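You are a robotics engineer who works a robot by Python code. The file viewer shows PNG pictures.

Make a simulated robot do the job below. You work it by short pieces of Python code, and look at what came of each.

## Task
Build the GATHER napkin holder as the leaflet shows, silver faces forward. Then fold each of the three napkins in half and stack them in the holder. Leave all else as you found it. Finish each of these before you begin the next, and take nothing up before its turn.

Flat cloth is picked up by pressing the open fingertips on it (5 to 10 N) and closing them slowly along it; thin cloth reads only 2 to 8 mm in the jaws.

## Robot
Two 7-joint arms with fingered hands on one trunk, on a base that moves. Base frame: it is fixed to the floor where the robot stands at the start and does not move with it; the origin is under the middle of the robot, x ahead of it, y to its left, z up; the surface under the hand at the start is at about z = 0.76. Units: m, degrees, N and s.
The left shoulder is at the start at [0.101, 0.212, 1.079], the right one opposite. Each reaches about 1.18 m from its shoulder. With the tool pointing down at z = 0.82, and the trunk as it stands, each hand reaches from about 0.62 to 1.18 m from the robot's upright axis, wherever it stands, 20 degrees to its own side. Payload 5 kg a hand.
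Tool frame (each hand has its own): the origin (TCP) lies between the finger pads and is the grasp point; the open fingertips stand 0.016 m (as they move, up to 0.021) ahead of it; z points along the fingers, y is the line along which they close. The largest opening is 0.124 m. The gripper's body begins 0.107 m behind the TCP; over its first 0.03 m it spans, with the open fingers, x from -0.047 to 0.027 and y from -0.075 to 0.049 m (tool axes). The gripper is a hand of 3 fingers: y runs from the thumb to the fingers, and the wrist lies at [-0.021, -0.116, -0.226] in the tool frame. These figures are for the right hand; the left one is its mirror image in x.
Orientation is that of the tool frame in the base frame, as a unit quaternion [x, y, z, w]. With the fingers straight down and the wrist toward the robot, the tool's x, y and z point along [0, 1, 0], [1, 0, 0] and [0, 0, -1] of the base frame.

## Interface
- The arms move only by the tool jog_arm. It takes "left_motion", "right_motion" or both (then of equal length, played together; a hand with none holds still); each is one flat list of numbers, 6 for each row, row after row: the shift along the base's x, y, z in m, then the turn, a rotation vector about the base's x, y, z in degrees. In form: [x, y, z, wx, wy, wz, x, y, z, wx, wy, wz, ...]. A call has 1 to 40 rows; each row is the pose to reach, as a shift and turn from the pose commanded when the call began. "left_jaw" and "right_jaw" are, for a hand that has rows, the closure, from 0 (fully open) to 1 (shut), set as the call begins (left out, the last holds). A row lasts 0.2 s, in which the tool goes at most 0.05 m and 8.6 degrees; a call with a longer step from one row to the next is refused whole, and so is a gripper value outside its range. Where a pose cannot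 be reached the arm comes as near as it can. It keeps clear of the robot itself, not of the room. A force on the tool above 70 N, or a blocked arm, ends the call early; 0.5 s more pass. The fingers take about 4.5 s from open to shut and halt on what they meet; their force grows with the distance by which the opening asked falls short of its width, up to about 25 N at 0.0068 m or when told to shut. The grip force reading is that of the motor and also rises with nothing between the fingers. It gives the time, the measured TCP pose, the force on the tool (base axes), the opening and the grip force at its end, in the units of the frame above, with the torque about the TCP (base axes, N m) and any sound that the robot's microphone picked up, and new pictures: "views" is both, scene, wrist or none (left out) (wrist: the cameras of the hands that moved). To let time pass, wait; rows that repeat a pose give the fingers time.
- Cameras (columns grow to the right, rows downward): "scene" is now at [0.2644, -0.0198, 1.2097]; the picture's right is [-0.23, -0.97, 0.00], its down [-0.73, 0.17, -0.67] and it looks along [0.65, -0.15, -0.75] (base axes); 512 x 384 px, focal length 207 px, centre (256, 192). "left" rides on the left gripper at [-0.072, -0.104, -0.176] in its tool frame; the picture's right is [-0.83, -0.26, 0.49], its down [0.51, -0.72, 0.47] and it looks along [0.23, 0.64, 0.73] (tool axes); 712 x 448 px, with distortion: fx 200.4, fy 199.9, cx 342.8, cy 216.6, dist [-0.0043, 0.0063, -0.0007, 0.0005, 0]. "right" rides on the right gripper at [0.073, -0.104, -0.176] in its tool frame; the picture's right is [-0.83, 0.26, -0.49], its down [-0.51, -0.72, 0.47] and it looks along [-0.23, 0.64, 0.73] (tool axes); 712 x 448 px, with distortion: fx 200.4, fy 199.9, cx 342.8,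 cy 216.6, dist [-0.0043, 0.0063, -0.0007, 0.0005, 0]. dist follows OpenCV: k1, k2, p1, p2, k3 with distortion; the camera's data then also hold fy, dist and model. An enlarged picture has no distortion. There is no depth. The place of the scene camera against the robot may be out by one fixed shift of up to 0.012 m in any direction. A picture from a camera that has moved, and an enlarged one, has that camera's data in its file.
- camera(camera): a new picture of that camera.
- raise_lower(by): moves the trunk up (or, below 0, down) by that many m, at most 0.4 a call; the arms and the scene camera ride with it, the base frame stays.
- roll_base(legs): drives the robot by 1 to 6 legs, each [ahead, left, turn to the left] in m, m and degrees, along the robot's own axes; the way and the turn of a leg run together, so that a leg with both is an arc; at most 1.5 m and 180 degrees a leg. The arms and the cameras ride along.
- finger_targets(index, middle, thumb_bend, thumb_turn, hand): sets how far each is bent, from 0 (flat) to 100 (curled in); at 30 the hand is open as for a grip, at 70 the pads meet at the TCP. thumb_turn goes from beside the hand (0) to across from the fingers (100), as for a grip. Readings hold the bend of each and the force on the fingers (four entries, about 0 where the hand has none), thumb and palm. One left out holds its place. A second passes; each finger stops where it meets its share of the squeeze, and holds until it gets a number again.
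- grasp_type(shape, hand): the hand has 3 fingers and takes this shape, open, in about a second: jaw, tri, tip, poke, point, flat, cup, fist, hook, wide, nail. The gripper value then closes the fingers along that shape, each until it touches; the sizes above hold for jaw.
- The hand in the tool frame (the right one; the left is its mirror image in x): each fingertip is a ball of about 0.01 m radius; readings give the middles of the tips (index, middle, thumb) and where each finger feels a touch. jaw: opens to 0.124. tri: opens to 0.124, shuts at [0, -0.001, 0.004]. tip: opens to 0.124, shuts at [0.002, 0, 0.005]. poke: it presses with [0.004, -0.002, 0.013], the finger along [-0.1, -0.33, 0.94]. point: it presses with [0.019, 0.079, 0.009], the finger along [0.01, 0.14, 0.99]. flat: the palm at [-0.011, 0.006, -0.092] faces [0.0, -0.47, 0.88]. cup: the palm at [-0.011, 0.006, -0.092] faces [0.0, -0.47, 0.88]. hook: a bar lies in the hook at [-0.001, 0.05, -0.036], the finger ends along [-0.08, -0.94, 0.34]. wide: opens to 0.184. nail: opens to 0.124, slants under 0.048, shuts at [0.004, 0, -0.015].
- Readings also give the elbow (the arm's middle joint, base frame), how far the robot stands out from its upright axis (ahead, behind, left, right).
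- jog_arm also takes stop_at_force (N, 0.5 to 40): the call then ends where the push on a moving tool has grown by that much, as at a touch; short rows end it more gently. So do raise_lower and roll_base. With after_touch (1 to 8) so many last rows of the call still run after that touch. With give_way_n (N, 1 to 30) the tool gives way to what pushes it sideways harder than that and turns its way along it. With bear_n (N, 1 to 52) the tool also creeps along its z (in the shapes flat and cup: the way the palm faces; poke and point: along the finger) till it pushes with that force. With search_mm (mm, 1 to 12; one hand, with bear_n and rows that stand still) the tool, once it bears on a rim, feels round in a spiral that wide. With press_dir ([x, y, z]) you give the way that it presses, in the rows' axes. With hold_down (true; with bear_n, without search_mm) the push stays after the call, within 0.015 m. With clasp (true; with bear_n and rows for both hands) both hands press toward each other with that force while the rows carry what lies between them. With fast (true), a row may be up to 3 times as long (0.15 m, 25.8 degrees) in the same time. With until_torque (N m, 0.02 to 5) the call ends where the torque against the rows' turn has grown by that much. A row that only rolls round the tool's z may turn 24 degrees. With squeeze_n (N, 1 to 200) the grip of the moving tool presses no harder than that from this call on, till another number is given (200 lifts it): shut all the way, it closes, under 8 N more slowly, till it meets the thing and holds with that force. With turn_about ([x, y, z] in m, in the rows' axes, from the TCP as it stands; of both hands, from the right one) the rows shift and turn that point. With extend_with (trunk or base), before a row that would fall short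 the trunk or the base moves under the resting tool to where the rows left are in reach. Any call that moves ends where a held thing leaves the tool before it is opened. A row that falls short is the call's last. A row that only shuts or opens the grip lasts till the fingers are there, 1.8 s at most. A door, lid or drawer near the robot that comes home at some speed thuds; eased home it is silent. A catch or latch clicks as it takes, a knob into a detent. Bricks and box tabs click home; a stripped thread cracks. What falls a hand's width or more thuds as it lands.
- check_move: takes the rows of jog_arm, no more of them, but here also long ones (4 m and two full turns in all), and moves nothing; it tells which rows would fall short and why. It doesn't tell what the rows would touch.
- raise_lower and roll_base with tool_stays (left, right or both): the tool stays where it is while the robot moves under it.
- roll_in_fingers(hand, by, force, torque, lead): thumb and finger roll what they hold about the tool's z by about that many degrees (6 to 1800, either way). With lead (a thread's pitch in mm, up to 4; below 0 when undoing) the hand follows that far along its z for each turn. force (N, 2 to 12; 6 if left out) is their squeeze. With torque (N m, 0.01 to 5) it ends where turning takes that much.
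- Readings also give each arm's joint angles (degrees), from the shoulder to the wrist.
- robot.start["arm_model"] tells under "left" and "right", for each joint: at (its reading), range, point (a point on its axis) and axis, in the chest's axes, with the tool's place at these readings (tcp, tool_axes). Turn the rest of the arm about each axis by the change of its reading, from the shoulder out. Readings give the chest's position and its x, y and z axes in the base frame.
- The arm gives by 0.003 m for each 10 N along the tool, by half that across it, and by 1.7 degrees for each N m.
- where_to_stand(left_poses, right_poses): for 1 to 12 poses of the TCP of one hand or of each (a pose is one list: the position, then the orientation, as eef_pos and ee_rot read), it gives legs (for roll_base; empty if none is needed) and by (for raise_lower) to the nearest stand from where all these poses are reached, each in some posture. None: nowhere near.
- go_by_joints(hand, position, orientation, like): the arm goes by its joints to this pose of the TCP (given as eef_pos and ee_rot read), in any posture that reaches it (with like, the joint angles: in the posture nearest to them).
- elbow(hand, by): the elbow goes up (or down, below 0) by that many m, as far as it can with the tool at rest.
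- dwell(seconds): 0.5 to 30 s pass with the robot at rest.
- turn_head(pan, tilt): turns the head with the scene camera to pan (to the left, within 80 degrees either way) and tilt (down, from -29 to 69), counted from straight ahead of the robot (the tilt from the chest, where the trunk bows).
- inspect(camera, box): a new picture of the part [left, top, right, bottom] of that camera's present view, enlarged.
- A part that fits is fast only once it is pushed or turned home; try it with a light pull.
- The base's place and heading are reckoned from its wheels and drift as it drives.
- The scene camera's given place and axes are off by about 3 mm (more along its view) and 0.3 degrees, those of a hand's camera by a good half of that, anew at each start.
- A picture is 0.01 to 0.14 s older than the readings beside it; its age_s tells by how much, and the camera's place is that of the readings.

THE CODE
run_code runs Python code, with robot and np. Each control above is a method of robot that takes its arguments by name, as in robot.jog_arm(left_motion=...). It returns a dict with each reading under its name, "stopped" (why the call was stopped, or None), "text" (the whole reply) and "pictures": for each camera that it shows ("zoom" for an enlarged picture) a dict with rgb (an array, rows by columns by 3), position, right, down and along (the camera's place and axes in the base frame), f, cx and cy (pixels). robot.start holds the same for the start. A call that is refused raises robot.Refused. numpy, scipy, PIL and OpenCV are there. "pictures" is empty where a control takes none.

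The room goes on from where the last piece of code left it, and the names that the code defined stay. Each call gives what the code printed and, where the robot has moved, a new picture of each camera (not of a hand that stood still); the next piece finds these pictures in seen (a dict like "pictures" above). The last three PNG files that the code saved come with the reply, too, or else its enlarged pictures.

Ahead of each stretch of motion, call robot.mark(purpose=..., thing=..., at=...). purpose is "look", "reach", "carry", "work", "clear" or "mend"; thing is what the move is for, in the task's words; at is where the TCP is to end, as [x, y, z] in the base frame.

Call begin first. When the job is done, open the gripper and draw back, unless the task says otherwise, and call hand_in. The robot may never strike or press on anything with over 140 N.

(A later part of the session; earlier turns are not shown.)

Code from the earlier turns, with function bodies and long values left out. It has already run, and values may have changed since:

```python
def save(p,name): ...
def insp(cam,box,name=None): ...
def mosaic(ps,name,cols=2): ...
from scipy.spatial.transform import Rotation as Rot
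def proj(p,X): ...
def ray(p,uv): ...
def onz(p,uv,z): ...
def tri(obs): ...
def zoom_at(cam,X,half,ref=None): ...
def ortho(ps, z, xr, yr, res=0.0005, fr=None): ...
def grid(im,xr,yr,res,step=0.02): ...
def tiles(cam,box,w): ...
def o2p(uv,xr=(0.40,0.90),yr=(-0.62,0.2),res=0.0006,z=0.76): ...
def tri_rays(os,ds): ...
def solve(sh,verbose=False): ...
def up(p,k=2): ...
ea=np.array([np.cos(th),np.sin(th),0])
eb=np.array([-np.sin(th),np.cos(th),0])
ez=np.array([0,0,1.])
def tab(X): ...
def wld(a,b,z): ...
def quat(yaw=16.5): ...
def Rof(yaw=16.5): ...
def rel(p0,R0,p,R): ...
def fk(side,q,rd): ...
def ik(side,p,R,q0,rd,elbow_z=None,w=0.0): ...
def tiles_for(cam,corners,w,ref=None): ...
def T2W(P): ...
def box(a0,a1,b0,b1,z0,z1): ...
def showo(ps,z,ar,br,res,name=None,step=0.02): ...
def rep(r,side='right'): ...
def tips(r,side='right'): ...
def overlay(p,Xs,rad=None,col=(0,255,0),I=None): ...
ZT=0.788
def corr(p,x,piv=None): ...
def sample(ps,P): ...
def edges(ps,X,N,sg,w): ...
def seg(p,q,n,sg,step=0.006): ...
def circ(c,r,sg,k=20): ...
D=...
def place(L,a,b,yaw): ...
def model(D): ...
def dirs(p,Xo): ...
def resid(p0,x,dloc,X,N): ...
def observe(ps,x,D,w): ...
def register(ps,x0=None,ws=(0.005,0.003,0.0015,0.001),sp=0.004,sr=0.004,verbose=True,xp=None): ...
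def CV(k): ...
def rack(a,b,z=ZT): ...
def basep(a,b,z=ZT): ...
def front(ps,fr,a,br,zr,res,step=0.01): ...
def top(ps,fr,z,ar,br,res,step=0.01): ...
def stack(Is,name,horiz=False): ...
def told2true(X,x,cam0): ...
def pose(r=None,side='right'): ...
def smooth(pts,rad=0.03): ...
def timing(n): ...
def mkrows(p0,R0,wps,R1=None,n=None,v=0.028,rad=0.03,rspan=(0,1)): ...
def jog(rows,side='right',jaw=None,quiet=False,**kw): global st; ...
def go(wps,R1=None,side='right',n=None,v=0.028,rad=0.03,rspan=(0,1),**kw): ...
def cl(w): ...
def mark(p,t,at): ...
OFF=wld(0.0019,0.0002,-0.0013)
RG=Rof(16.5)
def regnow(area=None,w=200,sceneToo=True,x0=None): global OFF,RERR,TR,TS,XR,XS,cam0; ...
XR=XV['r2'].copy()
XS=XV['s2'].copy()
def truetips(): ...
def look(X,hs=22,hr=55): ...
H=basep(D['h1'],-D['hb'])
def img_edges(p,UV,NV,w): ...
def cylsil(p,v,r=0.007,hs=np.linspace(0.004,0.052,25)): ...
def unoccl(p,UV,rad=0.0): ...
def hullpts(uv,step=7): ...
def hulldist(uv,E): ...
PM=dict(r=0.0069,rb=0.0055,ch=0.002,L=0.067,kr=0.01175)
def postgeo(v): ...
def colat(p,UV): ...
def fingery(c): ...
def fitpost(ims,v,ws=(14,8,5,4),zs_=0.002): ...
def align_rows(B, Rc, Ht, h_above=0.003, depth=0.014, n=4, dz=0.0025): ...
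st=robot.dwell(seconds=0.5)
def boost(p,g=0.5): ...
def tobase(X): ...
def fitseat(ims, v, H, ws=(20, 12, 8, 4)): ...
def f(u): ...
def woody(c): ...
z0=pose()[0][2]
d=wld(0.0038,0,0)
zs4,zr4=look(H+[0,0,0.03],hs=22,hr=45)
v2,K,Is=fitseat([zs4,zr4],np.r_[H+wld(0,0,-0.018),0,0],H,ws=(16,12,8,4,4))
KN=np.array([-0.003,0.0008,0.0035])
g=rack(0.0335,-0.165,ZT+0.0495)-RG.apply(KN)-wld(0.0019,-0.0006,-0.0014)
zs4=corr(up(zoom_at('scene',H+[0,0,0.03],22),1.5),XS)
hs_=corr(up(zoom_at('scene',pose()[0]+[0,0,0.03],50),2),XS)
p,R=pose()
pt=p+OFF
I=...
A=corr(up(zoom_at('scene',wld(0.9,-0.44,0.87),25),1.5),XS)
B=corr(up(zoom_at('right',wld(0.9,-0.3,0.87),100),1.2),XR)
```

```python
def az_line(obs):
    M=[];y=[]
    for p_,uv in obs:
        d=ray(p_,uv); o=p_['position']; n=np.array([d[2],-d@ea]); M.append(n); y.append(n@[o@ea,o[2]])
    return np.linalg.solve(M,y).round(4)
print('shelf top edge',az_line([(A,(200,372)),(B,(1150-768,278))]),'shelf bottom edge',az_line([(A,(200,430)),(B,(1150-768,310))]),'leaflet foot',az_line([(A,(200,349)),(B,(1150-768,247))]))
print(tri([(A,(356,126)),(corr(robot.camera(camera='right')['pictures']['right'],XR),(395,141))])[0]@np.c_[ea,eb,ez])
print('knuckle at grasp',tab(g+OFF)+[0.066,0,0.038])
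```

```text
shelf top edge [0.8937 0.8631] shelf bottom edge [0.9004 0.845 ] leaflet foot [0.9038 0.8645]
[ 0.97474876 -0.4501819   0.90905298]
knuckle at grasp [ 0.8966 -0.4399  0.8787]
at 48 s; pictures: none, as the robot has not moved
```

```python
def totool(X):
    p,R=pose(); return (RERR*R).inv().apply(X-p-OFF).round(4)
Kr=rack(0.0335,-0.165,ZT+0.0495)
g=Kr-RG.apply(KN)-OFF
go([g+[0,0,0.04],g],RG,rad=0.022,v=0.016,stop_at_force=None) if False else go([g+[0,0,0.04],g],RG,rad=0.022,v=0.014)
regnow(sceneToo=False); print('knob in tool',totool(Kr))
assert np.linalg.norm(totool(Kr)-KN)<0.002 and np.linalg.norm(st['right_force'])<1.5
jog(np.zeros((1,6)),jaw=1.0,squeeze_n=8)
print(st['right_fingertips'],st.get('right_touch'))
zs,zr=look(Kr-[0,0,0.02]); stack([zs['rgb'],zr['rgb']],'a.png',True)
```

```text
t 49.6 stop None | tcp [ 0.8288 -0.44    0.8421] rot [-0.1 -0.1 -0.2] | F [ 0.2 -0.2  0. ] w 0.0365 g 0.0 [0.0, 0.0, 0.0, 0.0, 0.0, 0.0]
    right joints allow a turn about the tool's z of [110.0, -70.0]
n 118 med mm 0.11 shift [ 0.0014 -0.0017 -0.0009] rot [0.26 0.   0.15]
true tcp [ 0.8304 -0.4406  0.8408] OFF [ 0.0016 -0.0006 -0.0013]
knob in tool [-0.0022  0.0008  0.0033]
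t 51.2 stop None | tcp [ 0.8288 -0.4399  0.8419] rot [-0.1 -0.1 -0.2] | F [ 0.1 -0.   0.2] w 0.0143 g 6.1 [2.1, 3.7, 0.0, 0.1, 5.6, 0.0]
    right joints allow a turn about the tool's z of [110.0, -70.0]
[[0.0086, 0.0128, 0.0041], [-0.0164, 0.0135, 0.0052], [0.0002, -0.0214, 0.0019]] [[0.0029, 0.008, 0.0046], [-0.0118, 0.0078, 0.0045], [-0.0021, -0.0119, 0.0033]]
at 51 s; pictures: scene, right, a.png
```

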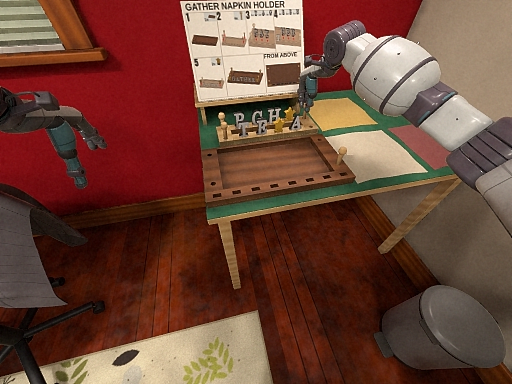

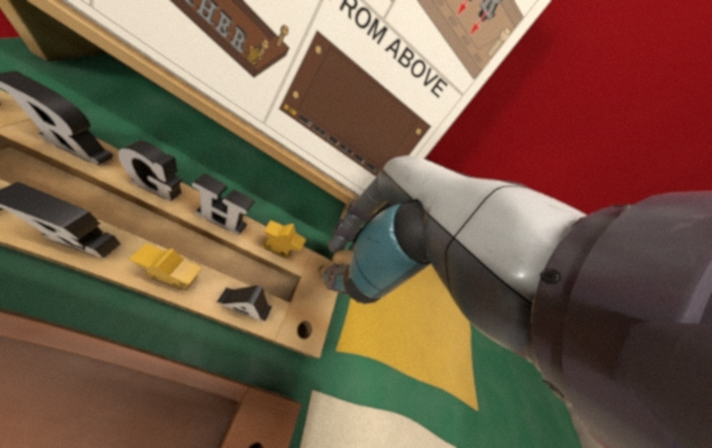

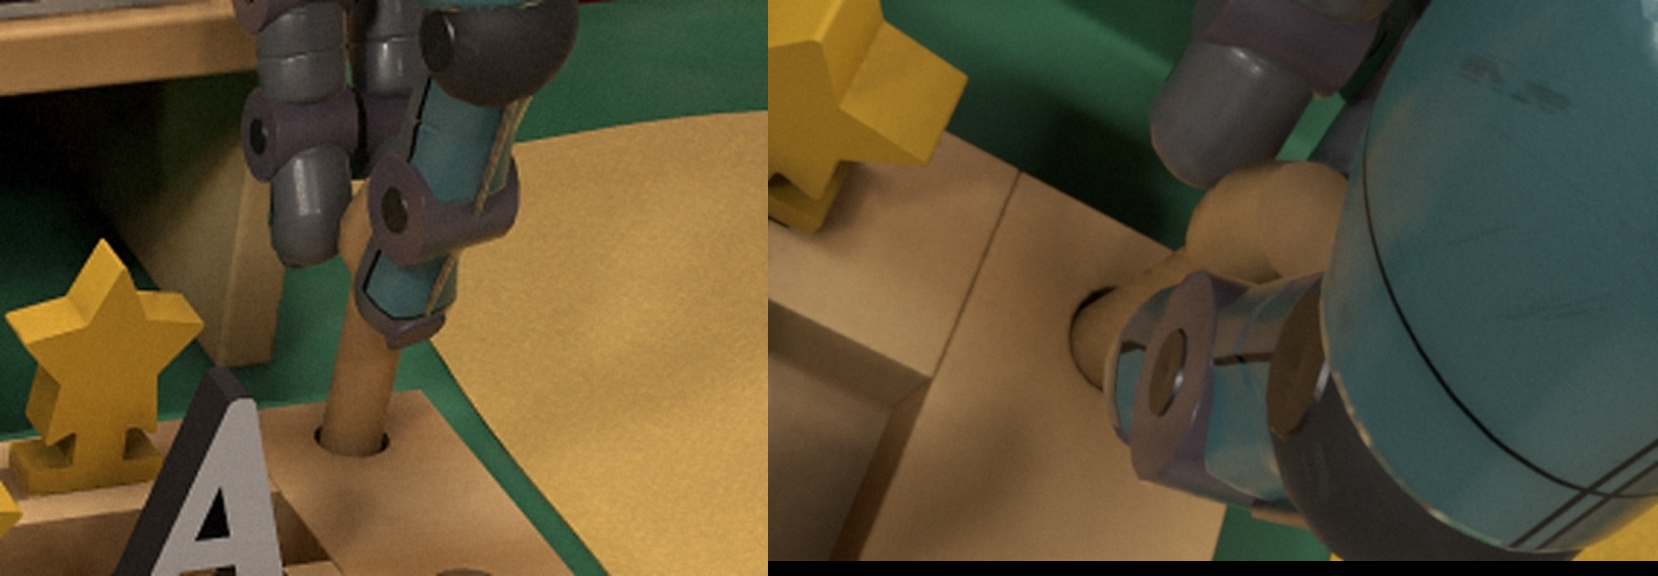

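```python
def carry_post(ra,rb,H,lift=0.042,via=None):
    global st
    p,R=pose(); held=rack(ra,rb)-(p+OFF)
    t=H-held-wld(0.0019,-0.001,-0.0009)+[0,0,0.028]
    mark('carry','post',t-[0,0,0.028])
    go([p+[0,0,lift]]+(via or [])+[t+[0,0,0.014],t],rad=[0.018]+[0.03]*len(via or [])+[0.014],v=0.024)
    regnow()
    return fit_hover(H,pose()[0]+OFF+held-[0,0,0.018])
def fit_hover(H,B0):
    zs,zr=look(H+[0,0,0.04],hs=26,hr=55)
    v,Is=fitpost([zs,zr],np.r_[B0,0,0],ws=(22,14,8,5,4),zs_=0.001)
    ax=ez+v[3]*ea+v[4]*eb; ax/=np.linalg.norm(ax)
    print('bottom-hole',tab(v[:3]-H),'tilt',np.degrees(v[3:]).round(2),'knob in tool',totool(v[:3]+PM['L']*ax))
    stack([overlay(z,[H],I=I) for z,I in zip((zs,zr),Is)],'a.png',True)
    return v,ax
H=basep(D['h2'],-D['hb'])
v,ax=carry_post(0.0335,-0.165,H)
```

```text
t 53.5 stop None | tcp [ 0.6725 -0.4345  0.8698] rot [-0.2 -0.1 -0.2] | F [ 0.2 -0.1 -0.1] w 0.0112 g 8.2 [4.8, 5.8, 0.0, 0.1, 8.1, 0.0]
    right joints allow a turn about the tool's z of [150.0, -190.0]
n 192 med mm 0.1 shift [ 0.0028 -0.002  -0.0011] rot [0.3  0.24 0.17]
true tcp [ 0.6748 -0.4353  0.8679] OFF [ 0.0023 -0.0008 -0.0019]
n 387 med mm 0.1 shift [ 0.0042 -0.0019  0.003 ] rot [-0.12 -0.06 -0.12]
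fit rms px 0.42
bottom-hole [-0.0018  0.0025  0.0109] tilt [-1.8  -0.47] knob in tool [-0.0014 -0.0035  0.002 ]
at 53 s; pictures: scene, right, a.png
```

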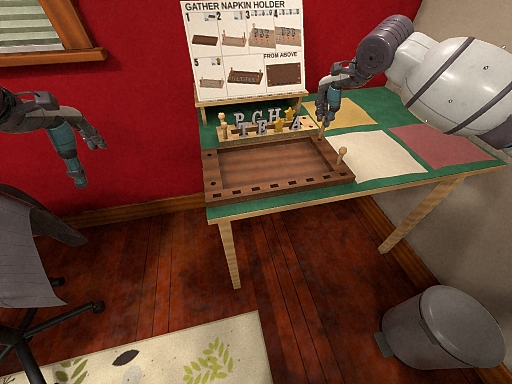

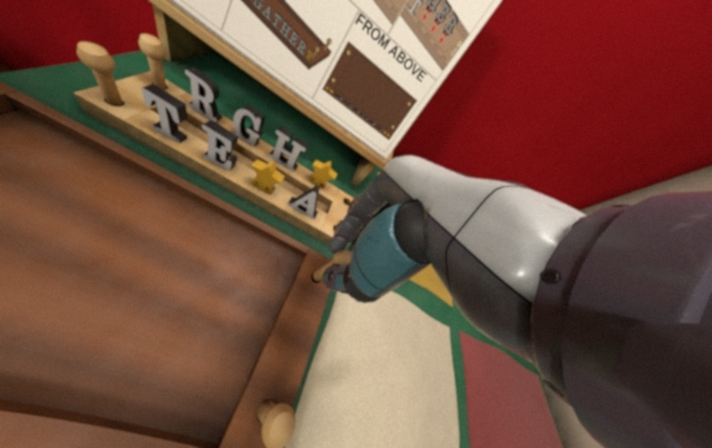

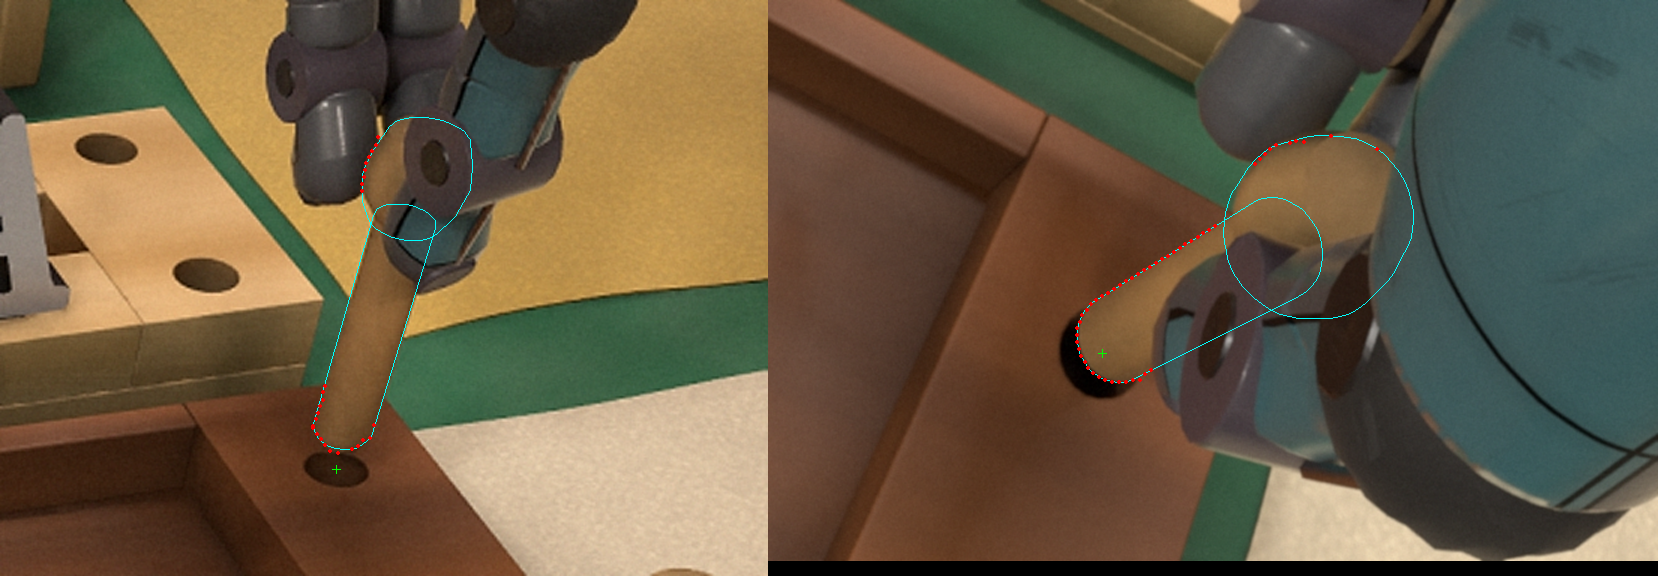

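```python
def fingery(c): return (c[:,2]/c[:,0]>0.8)&(c.sum(1)>90)&(c.sum(1)<480)&~((c[:,1]>1.25*c[:,0])&(c[:,1]>1.25*c[:,2]))
zs,zr=look(H+[0,0,0.04],hs=26,hr=55)
v,Is=fitpost([zs,zr],np.r_[v[:2],ZT+0.0099,v[3:]],ws=(8,5,4),zs_=0.0002)
ax=ez+v[3]*ea+v[4]*eb; ax/=np.linalg.norm(ax)
print('bottom-hole',tab(v[:3]-H),'tilt',np.degrees(v[3:]).round(2),'knob in tool',totool(v[:3]+PM['L']*ax))
stack(Is,'b.png',True)
rows,ptouch=align_rows(v[:3],Rot.from_rotvec(np.cross(ax,ez)),H,depth=0.016,n=3,dz=0.003)
jog(rows,stop_at_force=4); print('depth',ptouch[2]-pose()[0][2])
if st['stopped'] is None:
    mark('work','post',ptouch-[0,0,0.019])
    jog(np.zeros((6,6)),bear_n=15,press_dir=[0,0,-1],squeeze_n=18); print('depth',ptouch[2]-pose()[0][2])
regnow(sceneToo=False)
zs4,zr4=look(H+[0,0,0.03],hs=22,hr=45)
v2,K,Is=fitseat([zs4,zr4],np.r_[H+wld(0,0,-0.018),0,0],H,ws=(16,12,8,4,4)); stack(Is,'a.png',True)
```

```text
fit rms px 0.6
bottom-hole [-0.0016  0.0022  0.01  ] tilt [-0.77 -1.05] knob in tool [-0.0024 -0.002   0.0029]
t 55.8 stop None | tcp [ 0.6754 -0.4356  0.8441] rot [-1.1  0.6 -0.2] | F [0.2 0.1 0.1] w 0.0118 g 8.4 [3.7, 5.8, 0.1, 0.1, 8.3, 0.0]
    right joints allow a turn about the tool's z of [150.0, -190.0]
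depth 0.01568767774965374
t 57.2 stop None | tcp [ 0.6749 -0.4354  0.8392] rot [-1.   0.2 -0.2] | F [-0.1  0.7 13.1] w 0.0115 g 18.1 [10.6, 13.9, 0.0, 0.0, 19.5, 0.1]
    right joints allow a turn about the tool's z of [150.0, -190.0]
depth 0.020587677749653754
n 185 med mm 0.09 shift [ 0.0028 -0.0024 -0.0002] rot [0.32 0.34 0.16]
true tcp [ 0.6769 -0.4366  0.8379] OFF [ 0.002  -0.0011 -0.0013]
bottom-hole [-0.0005 -0.0004 -0.0172] tilt [ 0.21 -0.25] knob [-0.0002 -0.0007  0.0498]
at 57 s; pictures: scene, right, b.png, a.png
```

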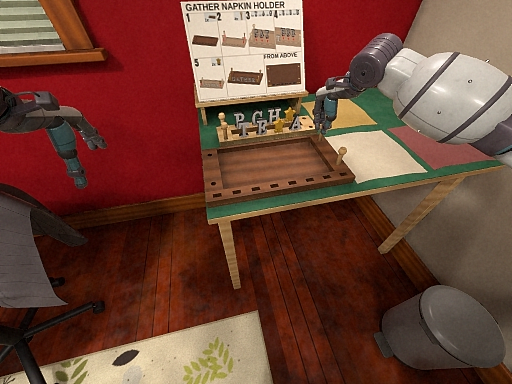

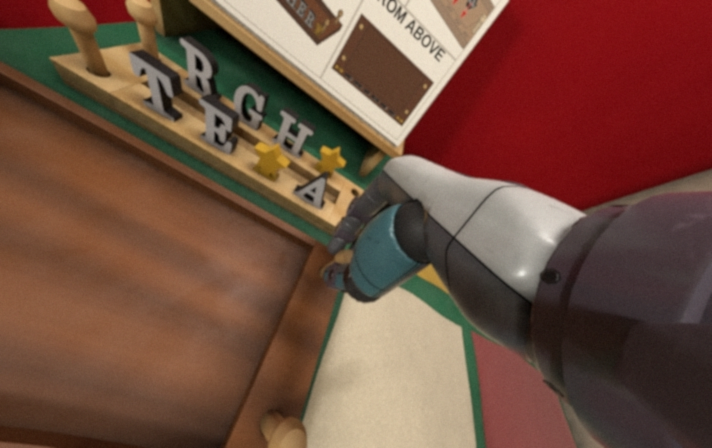

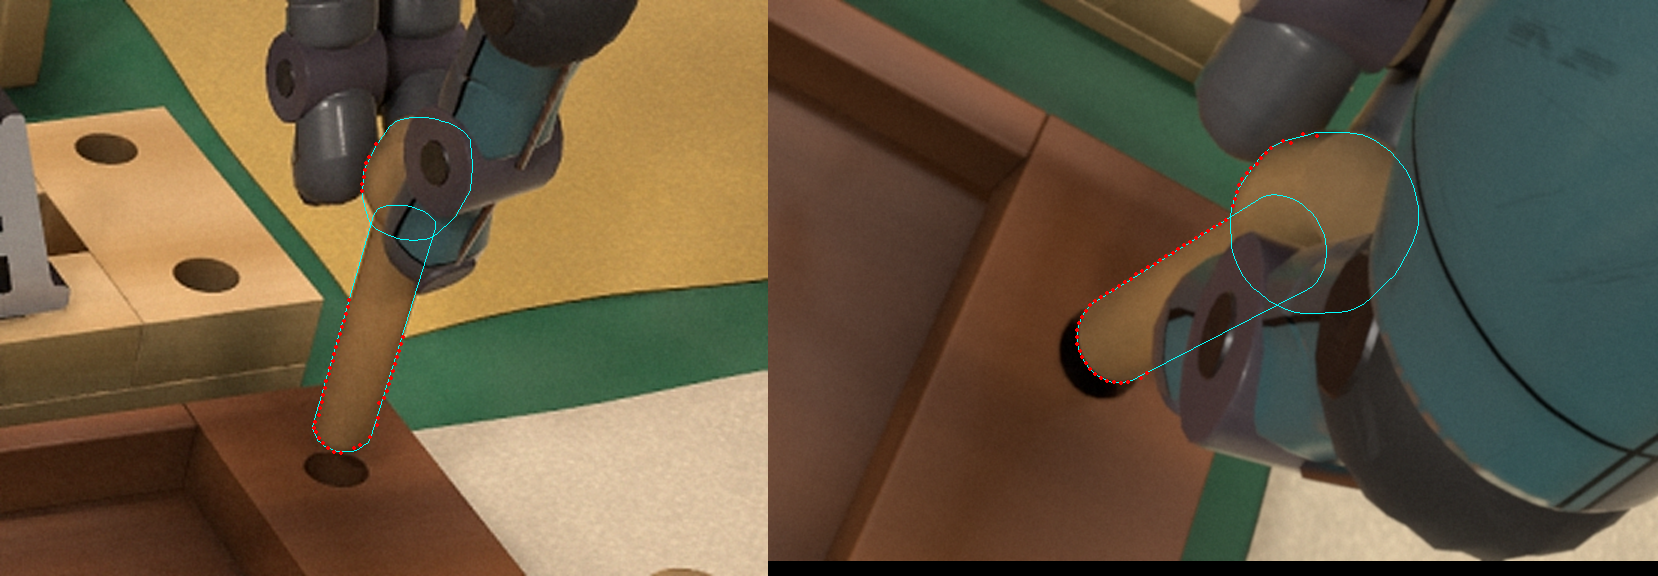

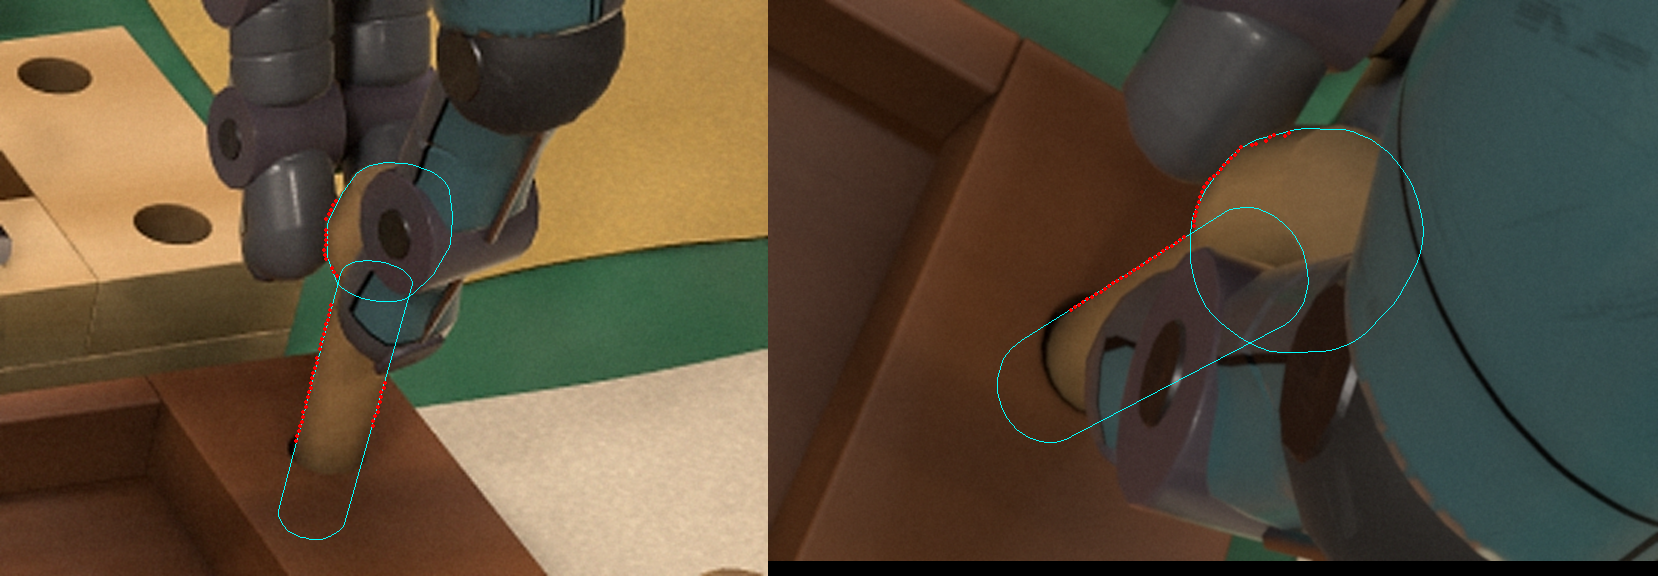

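```python
z0=pose()[0][2]
jog([[0,0,z,0,0,0] for z in (0.003,0.006,0.0085,0.0095,0.0095)]); print('rose',pose()[0][2]-z0,st.get('right_mean force'))
regnow(sceneToo=False)
zs4,zr4=look(H+[0,0,0.03],hs=22,hr=45)
v2,K,Is=fitseat([zs4,zr4],np.r_[H+wld(0,0,-0.016),0,0],H,ws=(16,12,8,4,4)); stack(Is,'a.png',True)
```

```text
t 58.3 stop None | tcp [ 0.6752 -0.4357  0.8399] rot [-1.   0.6 -0.2] | F [0.6 0.  0.1] w 0.011 g 18.0 [10.2, 13.2, 0.0, 0.1, 17.0, 0.0]
    right joints allow a turn about the tool's z of [150.0, -190.0]
rose 0.0007000000000000339 None
n 187 med mm 0.07 shift [ 0.0028 -0.0023 -0.    ] rot [0.29 0.34 0.17]
true tcp [ 0.6772 -0.4368  0.8389] OFF [ 0.002  -0.0011 -0.001 ]
bottom-hole [-0.0009 -0.0003 -0.017 ] tilt [ 0.91 -0.87] knob [ 0.0002 -0.0013  0.05  ]
at 58 s; pictures: scene, a.png
```

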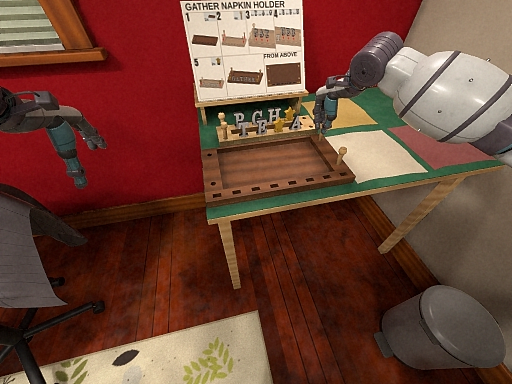

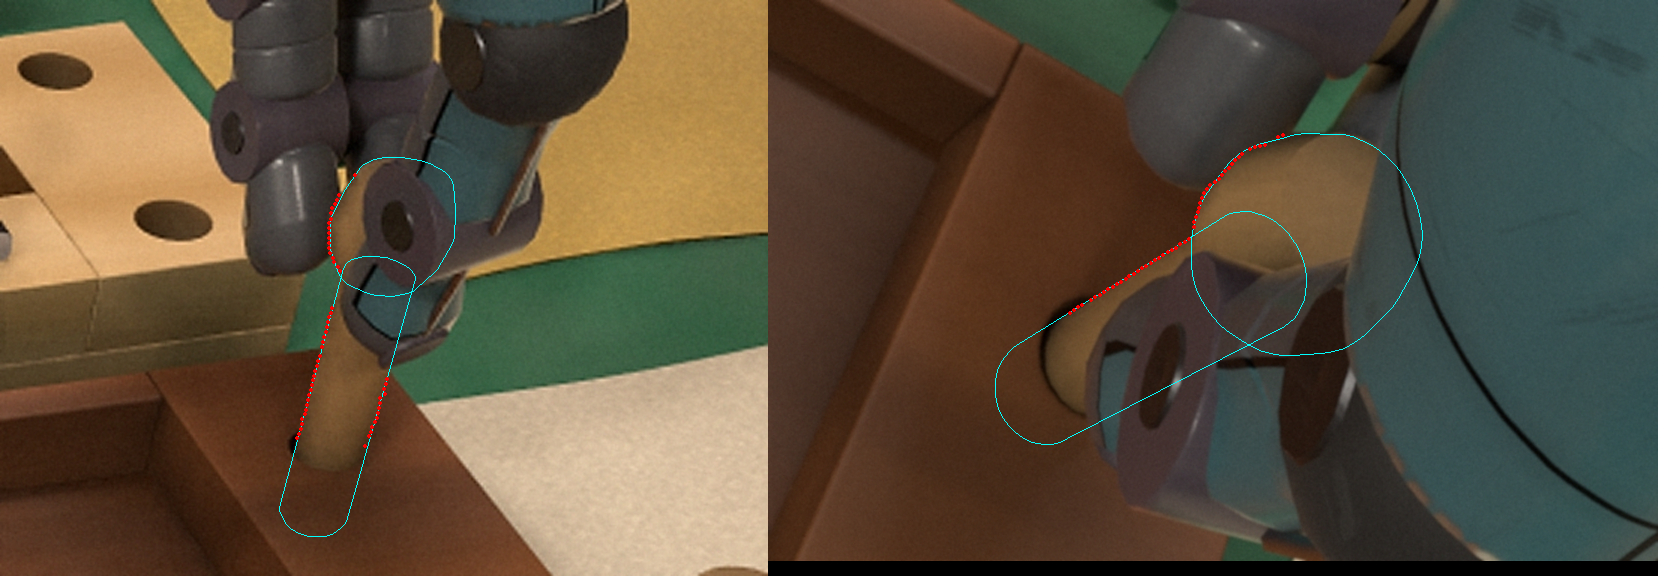

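```python
z0=pose()[0][2]
jog([[0,0,z,0,0,0] for z in (0.0015,0.0025,0.0025,0.0025)]); print('rose',pose()[0][2]-z0,st.get('right_mean force'))
regnow(sceneToo=False)
zs4,zr4=look(H+[0,0,0.03],hs=22,hr=45)
v2,K,Is=fitseat([zs4,zr4],np.r_[H+wld(0,0,-0.016),0,0],H,ws=(16,12,8,4,4))
```

```text
t 59.2 stop None | tcp [ 0.675  -0.4359  0.8424] rot [-1.   0.6 -0.2] | F [ 0.5  0.  -0.1] w 0.011 g 17.8 [10.1, 13.1, 0.0, 0.0, 16.9, 0.0]
    right joints allow a turn about the tool's z of [150.0, -190.0]
rose 0.0025000000000000577 [0.51, 0.12, -0.11]
n 187 med mm 0.08 shift [ 0.0028 -0.0023 -0.0001] rot [0.3  0.33 0.15]
true tcp [ 0.677  -0.437   0.8413] OFF [ 0.002  -0.0011 -0.0011]
bottom-hole [-0.0008 -0.0004 -0.0143] tilt [ 0.93 -0.78] knob [ 0.0003 -0.0013  0.0527]
at 59 s; pictures: scene, 596_zoom.png, 598_zoom.png, 600_zoom.png
```

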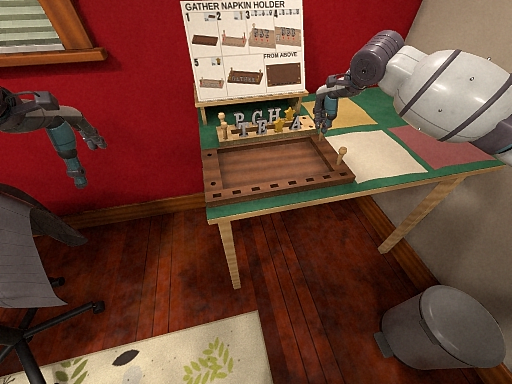

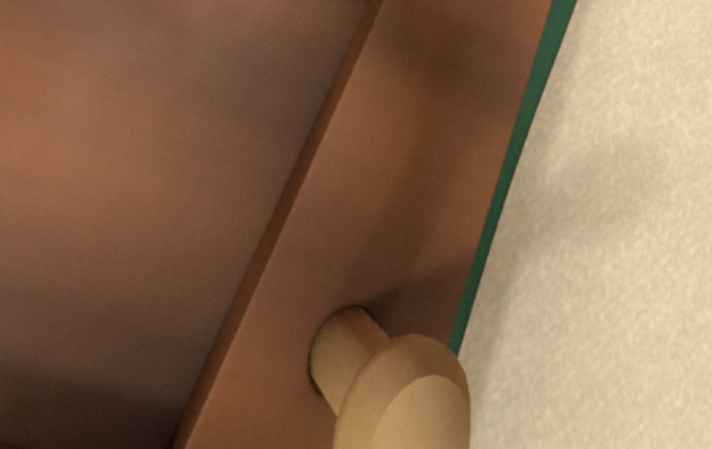

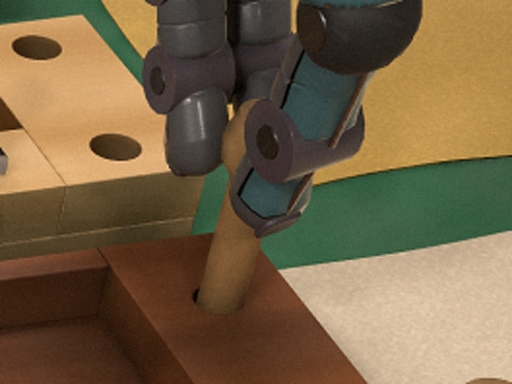

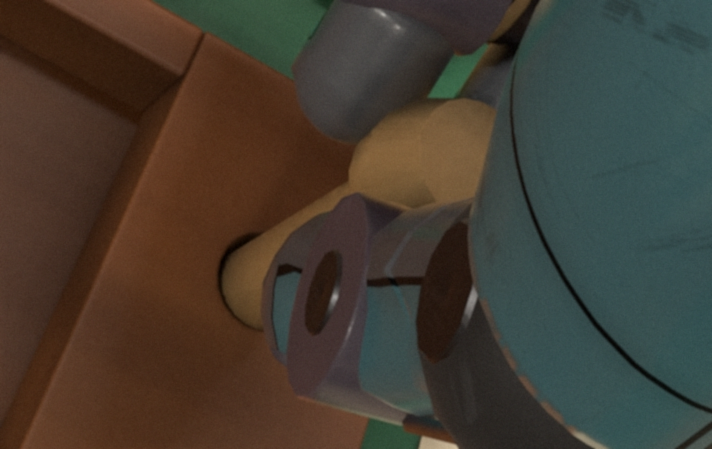

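```python
mark('carry','post',pose()[0]-[0,0,0.003])
d=wld(-0.0005,0.001,0)
jog([np.r_[d*u+[0,0,z],0,0,0] for u,z in ((0.7,-0.002),(1,-0.004),(1,-0.004))])
KN=np.array([-0.002,-0.0018,0.0035])
Kr=rack(-0.0335,0.165,ZT+0.0495); g=Kr-RG.apply(KN)-wld(0.0019,-0.001,-0.001)
mark('clear','post',pose()[0]+[0,0,0.03])
jog(np.zeros((3,6)),jaw=cl(0.036),quiet=True,squeeze_n=8)
p,R=pose(); rows=mkrows(p,R,[p+[0,0,0.05],g+[0,0,0.05],g+[0,0,0.022]],RG,v=0.03,rad=[0.03,0.028])
print(robot.check_move(right_motion=list(rows.ravel()))['text'])
mark('reach','post',g)
jog(rows); print(st['right_joint angles'],st['right_elbow'])
regnow(area=box(0.48,0.86,-0.47,-0.02,ZT,ZT)); print('knob in tool',totool(Kr))
zs,zr=look(Kr); z5=corr(up(zoom_at('scene',H+[0,0,0.03],22),1.5),XS); stack([zs['rgb'],zr['rgb'],z5['rgb']],'a.png',True)
```

```text
t 60.3 stop None | tcp [ 0.6748 -0.4345  0.8395] rot [-1.   0.6 -0.2] | F [ 0.8 -0.2  2.1] w 0.011 g 17.9 [10.1, 13.5, 0.0, 0.0, 17.0, 0.0]
    right joints allow a turn about the tool's z of [150.0, -190.0]
every row is in reach
right fingertips at the last pose, as now bent (base frame): [[0.785, 0.126, 0.859], [0.793, 0.103, 0.859], [0.733, 0.102, 0.861]]
t 65.3 stop None | tcp [ 0.7613 -0.1112  0.8644] rot [-0.1  0.1  0. ] | F [-0.  -0.1  0.2] w 0.038 g 0.0 [0.0, 0.1, 0.0, 0.1, 0.1, 0.0]
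    right joints allow a turn about the tool's z of [130.0, -140.0]
[108.5, 27.3, -61.6, 87.9, 43.4, -85.2, 50.0] [0.481, -0.3288, 0.9599]
n 187 med mm 0.11 shift [ 0.0031 -0.0024  0.0012] rot [0.29 0.62 0.19]
true tcp [ 0.7627 -0.1124  0.8641] OFF [ 0.0014 -0.0012 -0.0003]
n 347 med mm 0.1 shift [ 0.004  -0.0019  0.0033] rot [-0.11 -0.06 -0.13]
knob in tool [-0.0012 -0.0011  0.0266]
at 65 s; pictures: scene, right
```

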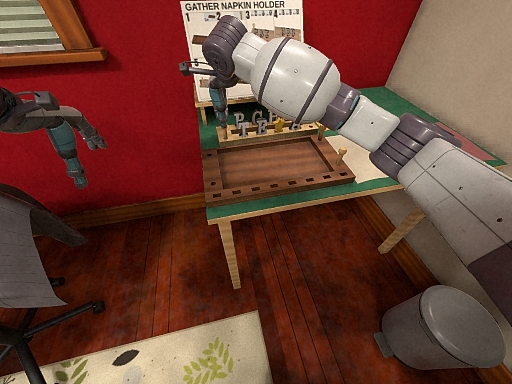

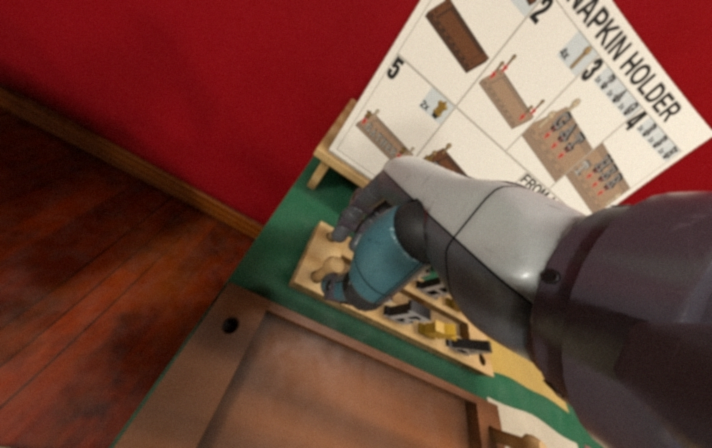

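```python
g=Kr-RG.apply(KN)-OFF
go([g],RG,n=4)
regnow(sceneToo=False); print('knob in tool',totool(Kr))
assert np.linalg.norm(totool(Kr)-KN)<0.002 and np.linalg.norm(st['right_force'])<1.5
jog(np.zeros((1,6)),jaw=1.0,squeeze_n=8)
print(st['right_fingertips'],st.get('right_touch'))
assert all(t is not None for t in st['right_touch'])
save(z5,'b.png')
H=basep(D['h1'],D['hb'])
v,ax=carry_post(-0.0335,0.165,H)
```

```text
t 66.4 stop None | tcp [ 0.7616 -0.1094  0.8408] rot [-0.1  0.1  0.1] | F [ 0.2 -0.1  0.1] w 0.038 g 0.0 [0.1, 0.0, 0.0, 0.0, 0.1, 0.1]
    right joints allow a turn about the tool's z of [130.0, -140.0]
n 154 med mm 0.1 shift [ 0.0023 -0.002   0.001 ] rot [0.27 0.5  0.17]
true tcp [ 0.7626 -0.1103  0.8406] OFF [ 0.001  -0.0008 -0.0002]
knob in tool [-0.0032 -0.0013  0.0031]
t 68.7 stop None | tcp [ 0.7616 -0.1095  0.8408] rot [-0.1  0.1  0.1] | F [ 0.2 -0.2  0.2] w 0.0135 g 6.2 [1.2, 2.3, 0.0, 0.0, 2.7, 0.0]
    right joints allow a turn about the tool's z of [130.0, -140.0]
[[0.0082, 0.007, 0.0038], [-0.0163, 0.0147, 0.0045], [0.0002, -0.0219, 0.0026]] [[0.0011, 0.0033, 0.0043], [-0.0133, 0.0076, 0.0042], [-0.0031, -0.0128, 0.0013]]
t 71.5 stop None | tcp [ 0.5417 -0.0444  0.8687] rot [ 0.1 -0.2  0. ] | F [ 0.2 -0.2  0. ] w 0.0105 g 7.6 [2.4, 6.8, 0.0, 0.0, 7.3, 0.0]
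    right joints allow a turn about the tool's z of [90.0, -240.0]
n 168 med mm 0.19 shift [ 0.002  -0.002   0.0009] rot [0.07 0.38 0.15]
true tcp [ 0.5427 -0.0459  0.8688] OFF [ 0.001  -0.0015  0.0001]
n 213 med mm 0.09 shift [ 0.0039 -0.002   0.0032] rot [-0.11 -0.06 -0.11]
fit rms px 0.42
bottom-hole [-0.0023  0.0006  0.0113] tilt [ 0.13 -5.13] knob in tool [-0.0073 -0.0022  0.0028]
at 72 s; pictures: scene, right, b.png, a.png
```

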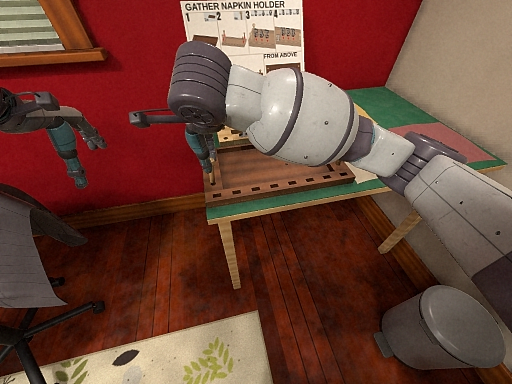

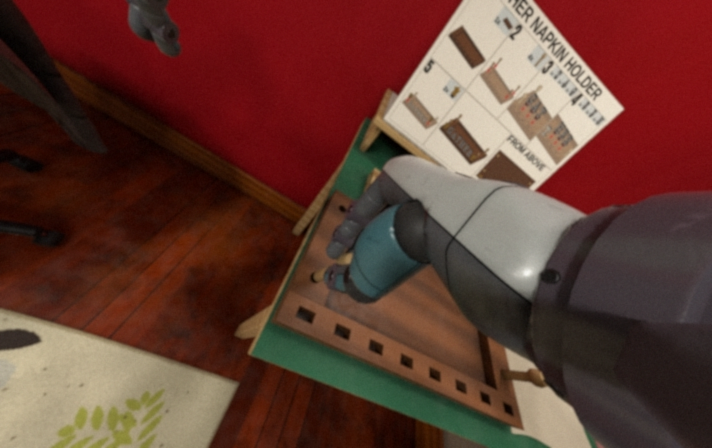

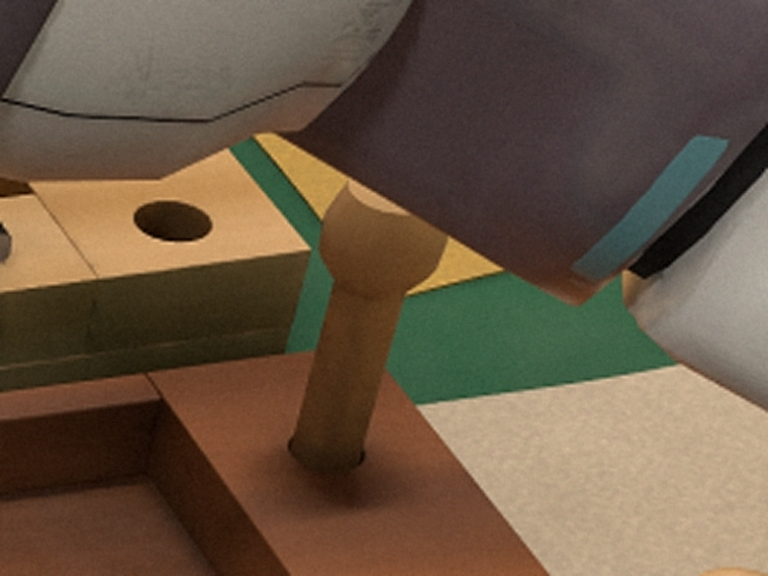

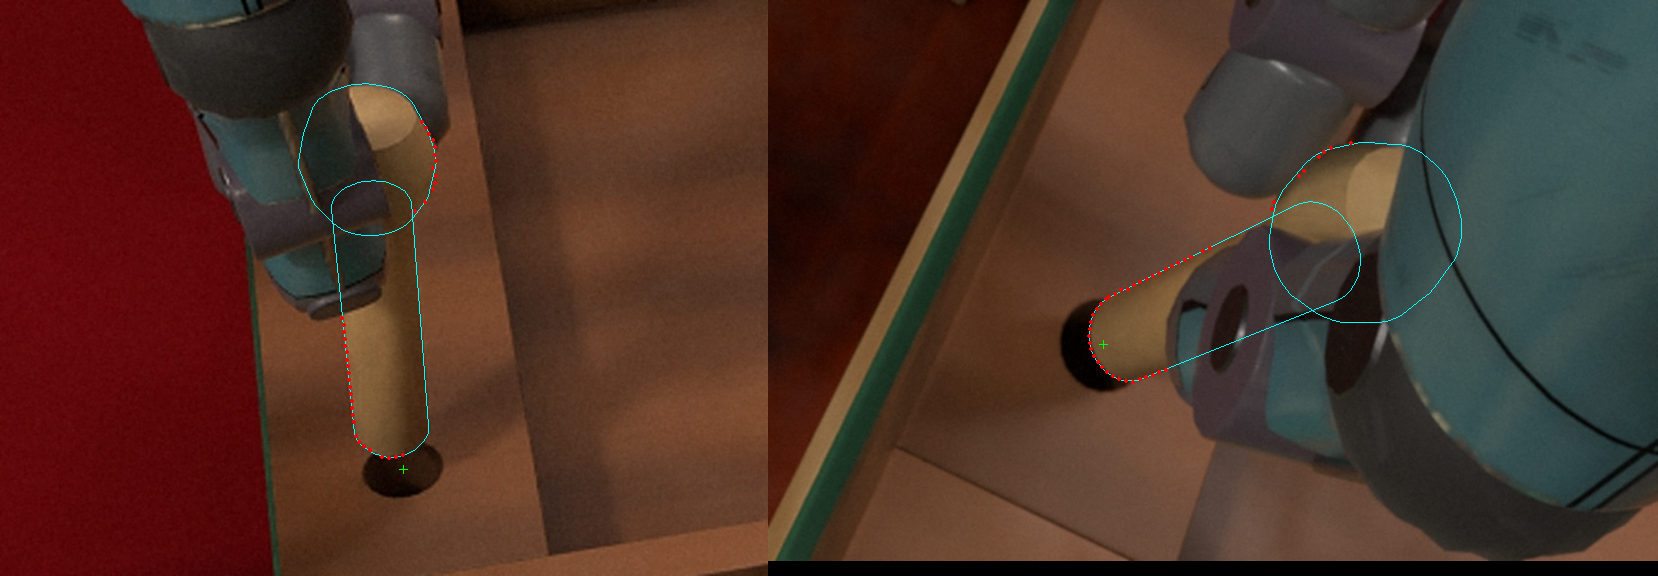

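```python
def insert_post(v,ax,H):
    rows,ptouch=align_rows(v[:3],Rot.from_rotvec(np.cross(ax,ez)),H,depth=0.0195,n=3,dz=0.003)
    jog(np.r_[rows,rows[-1:]],stop_at_force=4); print('depth',ptouch[2]-pose()[0][2],st.get('right_touch'))
    regnow()
    zs4,zr4=look(H+[0,0,0.03],hs=22,hr=45)
    v2,K,Is=fitseat([zs4,zr4],np.r_[H+wld(0,0,-0.018),0,0],H,ws=(16,12,8,4,4)); stack(Is,'a.png',True)
    return v2,K
v2,K=insert_post(v,ax,H)
```

```text
t 74.3 stop None | tcp [ 0.5442 -0.0389  0.839 ] rot [-5.  -0.4 -0.1] | F [0.  0.1 2.7] w 0.0103 g 7.5 [1.7, 7.1, 0.0, 0.1, 7.4, 0.0]
    right joints allow a turn about the tool's z of [90.0, -240.0]
depth 0.01805818975102469 [[0.001, 0.002, 0.0037], [-0.0128, 0.0089, 0.0041], [-0.0022, -0.0128, 0.0031]]
n 143 med mm 0.15 shift [ 0.001  -0.0022  0.0014] rot [0.14 0.26 0.17]
true tcp [ 0.5447 -0.0403  0.8397] OFF [ 0.0005 -0.0014  0.0007]
n 148 med mm 0.09 shift [ 0.0039 -0.002   0.0031] rot [-0.1  -0.08 -0.11]
bottom-hole [ 0.0004  0.0002 -0.017 ] tilt [-0.46 -0.31] knob [-0.0001 -0.0001  0.05  ]
at 74 s; pictures: scene, right, a.png
```

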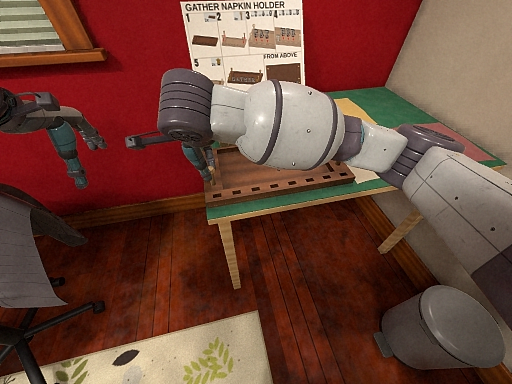

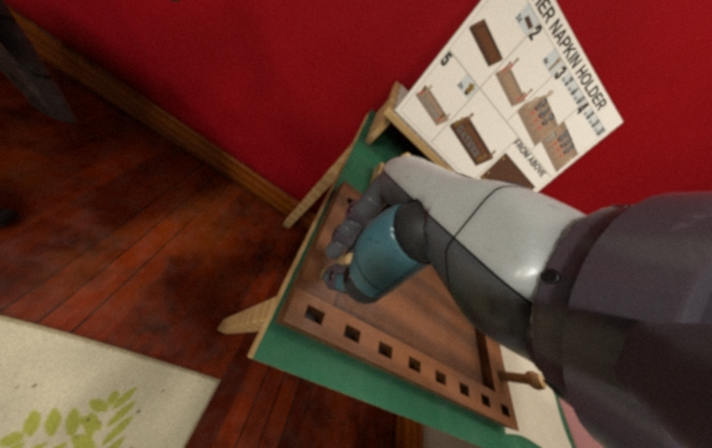

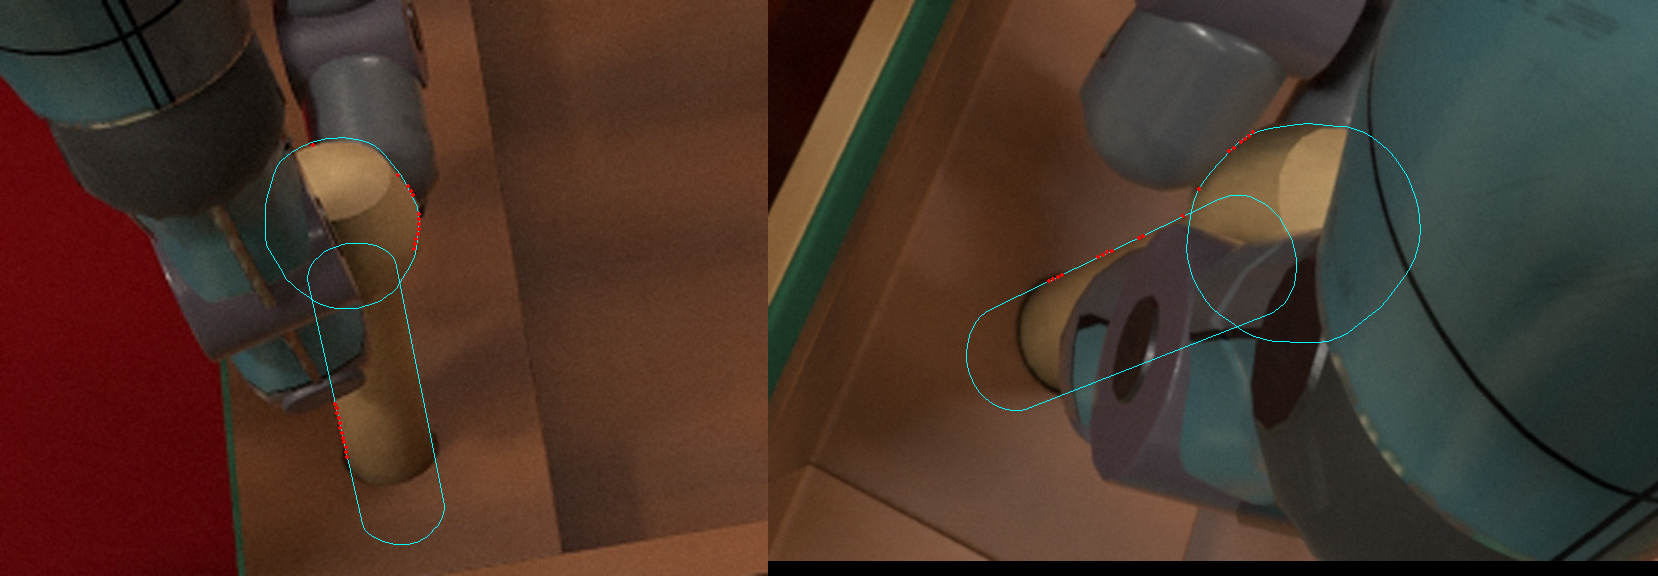

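```python
KN=np.array([-0.0015,-0.0012,0.0035])
Kr=rack(0.0335,0.165,ZT+0.0495); g=Kr-RG.apply(KN)-wld(0.001,-0.0008,-0.0003)
mark('clear','post',pose()[0]+[0,0,0.03])
jog(np.zeros((3,6)),jaw=cl(0.036),quiet=True)
p,R=pose(); mark('reach','post',g)
go([p+[0,0,0.045],g+[0,0,0.045],g],RG,v=0.026,rad=[0.025,0.022],rspan=(0.1,0.7))
regnow(); print('knob in tool',totool(Kr))
zs,zr=look(Kr); stack([zs['rgb'],zr['rgb']],'a.png',True)
save(up(zoom_at('left',H+[0,0,0.03],70),1),'b.png')
```

```text
t 79.5 stop None | tcp [ 0.8286 -0.1103  0.8408] rot [-0.1  0.3  0.1] | F [-0.1 -0.3  0.2] w 0.035 g 0.0 [0.1, 0.0, 0.0, 0.1, 0.0, 0.0]
    right joints allow a turn about the tool's z of [100.0, -90.0]
n 175 med mm 0.1 shift [ 0.0012 -0.001  -0.0007] rot [0.11 0.12 0.11]
true tcp [ 0.8296 -0.1107  0.8398] OFF [ 0.0009 -0.0005 -0.001 ]
n 372 med mm 0.1 shift [ 0.004  -0.0019  0.0032] rot [-0.11 -0.06 -0.13]
knob in tool [-0.0021 -0.0013  0.0023]
at 80 s; pictures: scene, right, a.png, b.png
```

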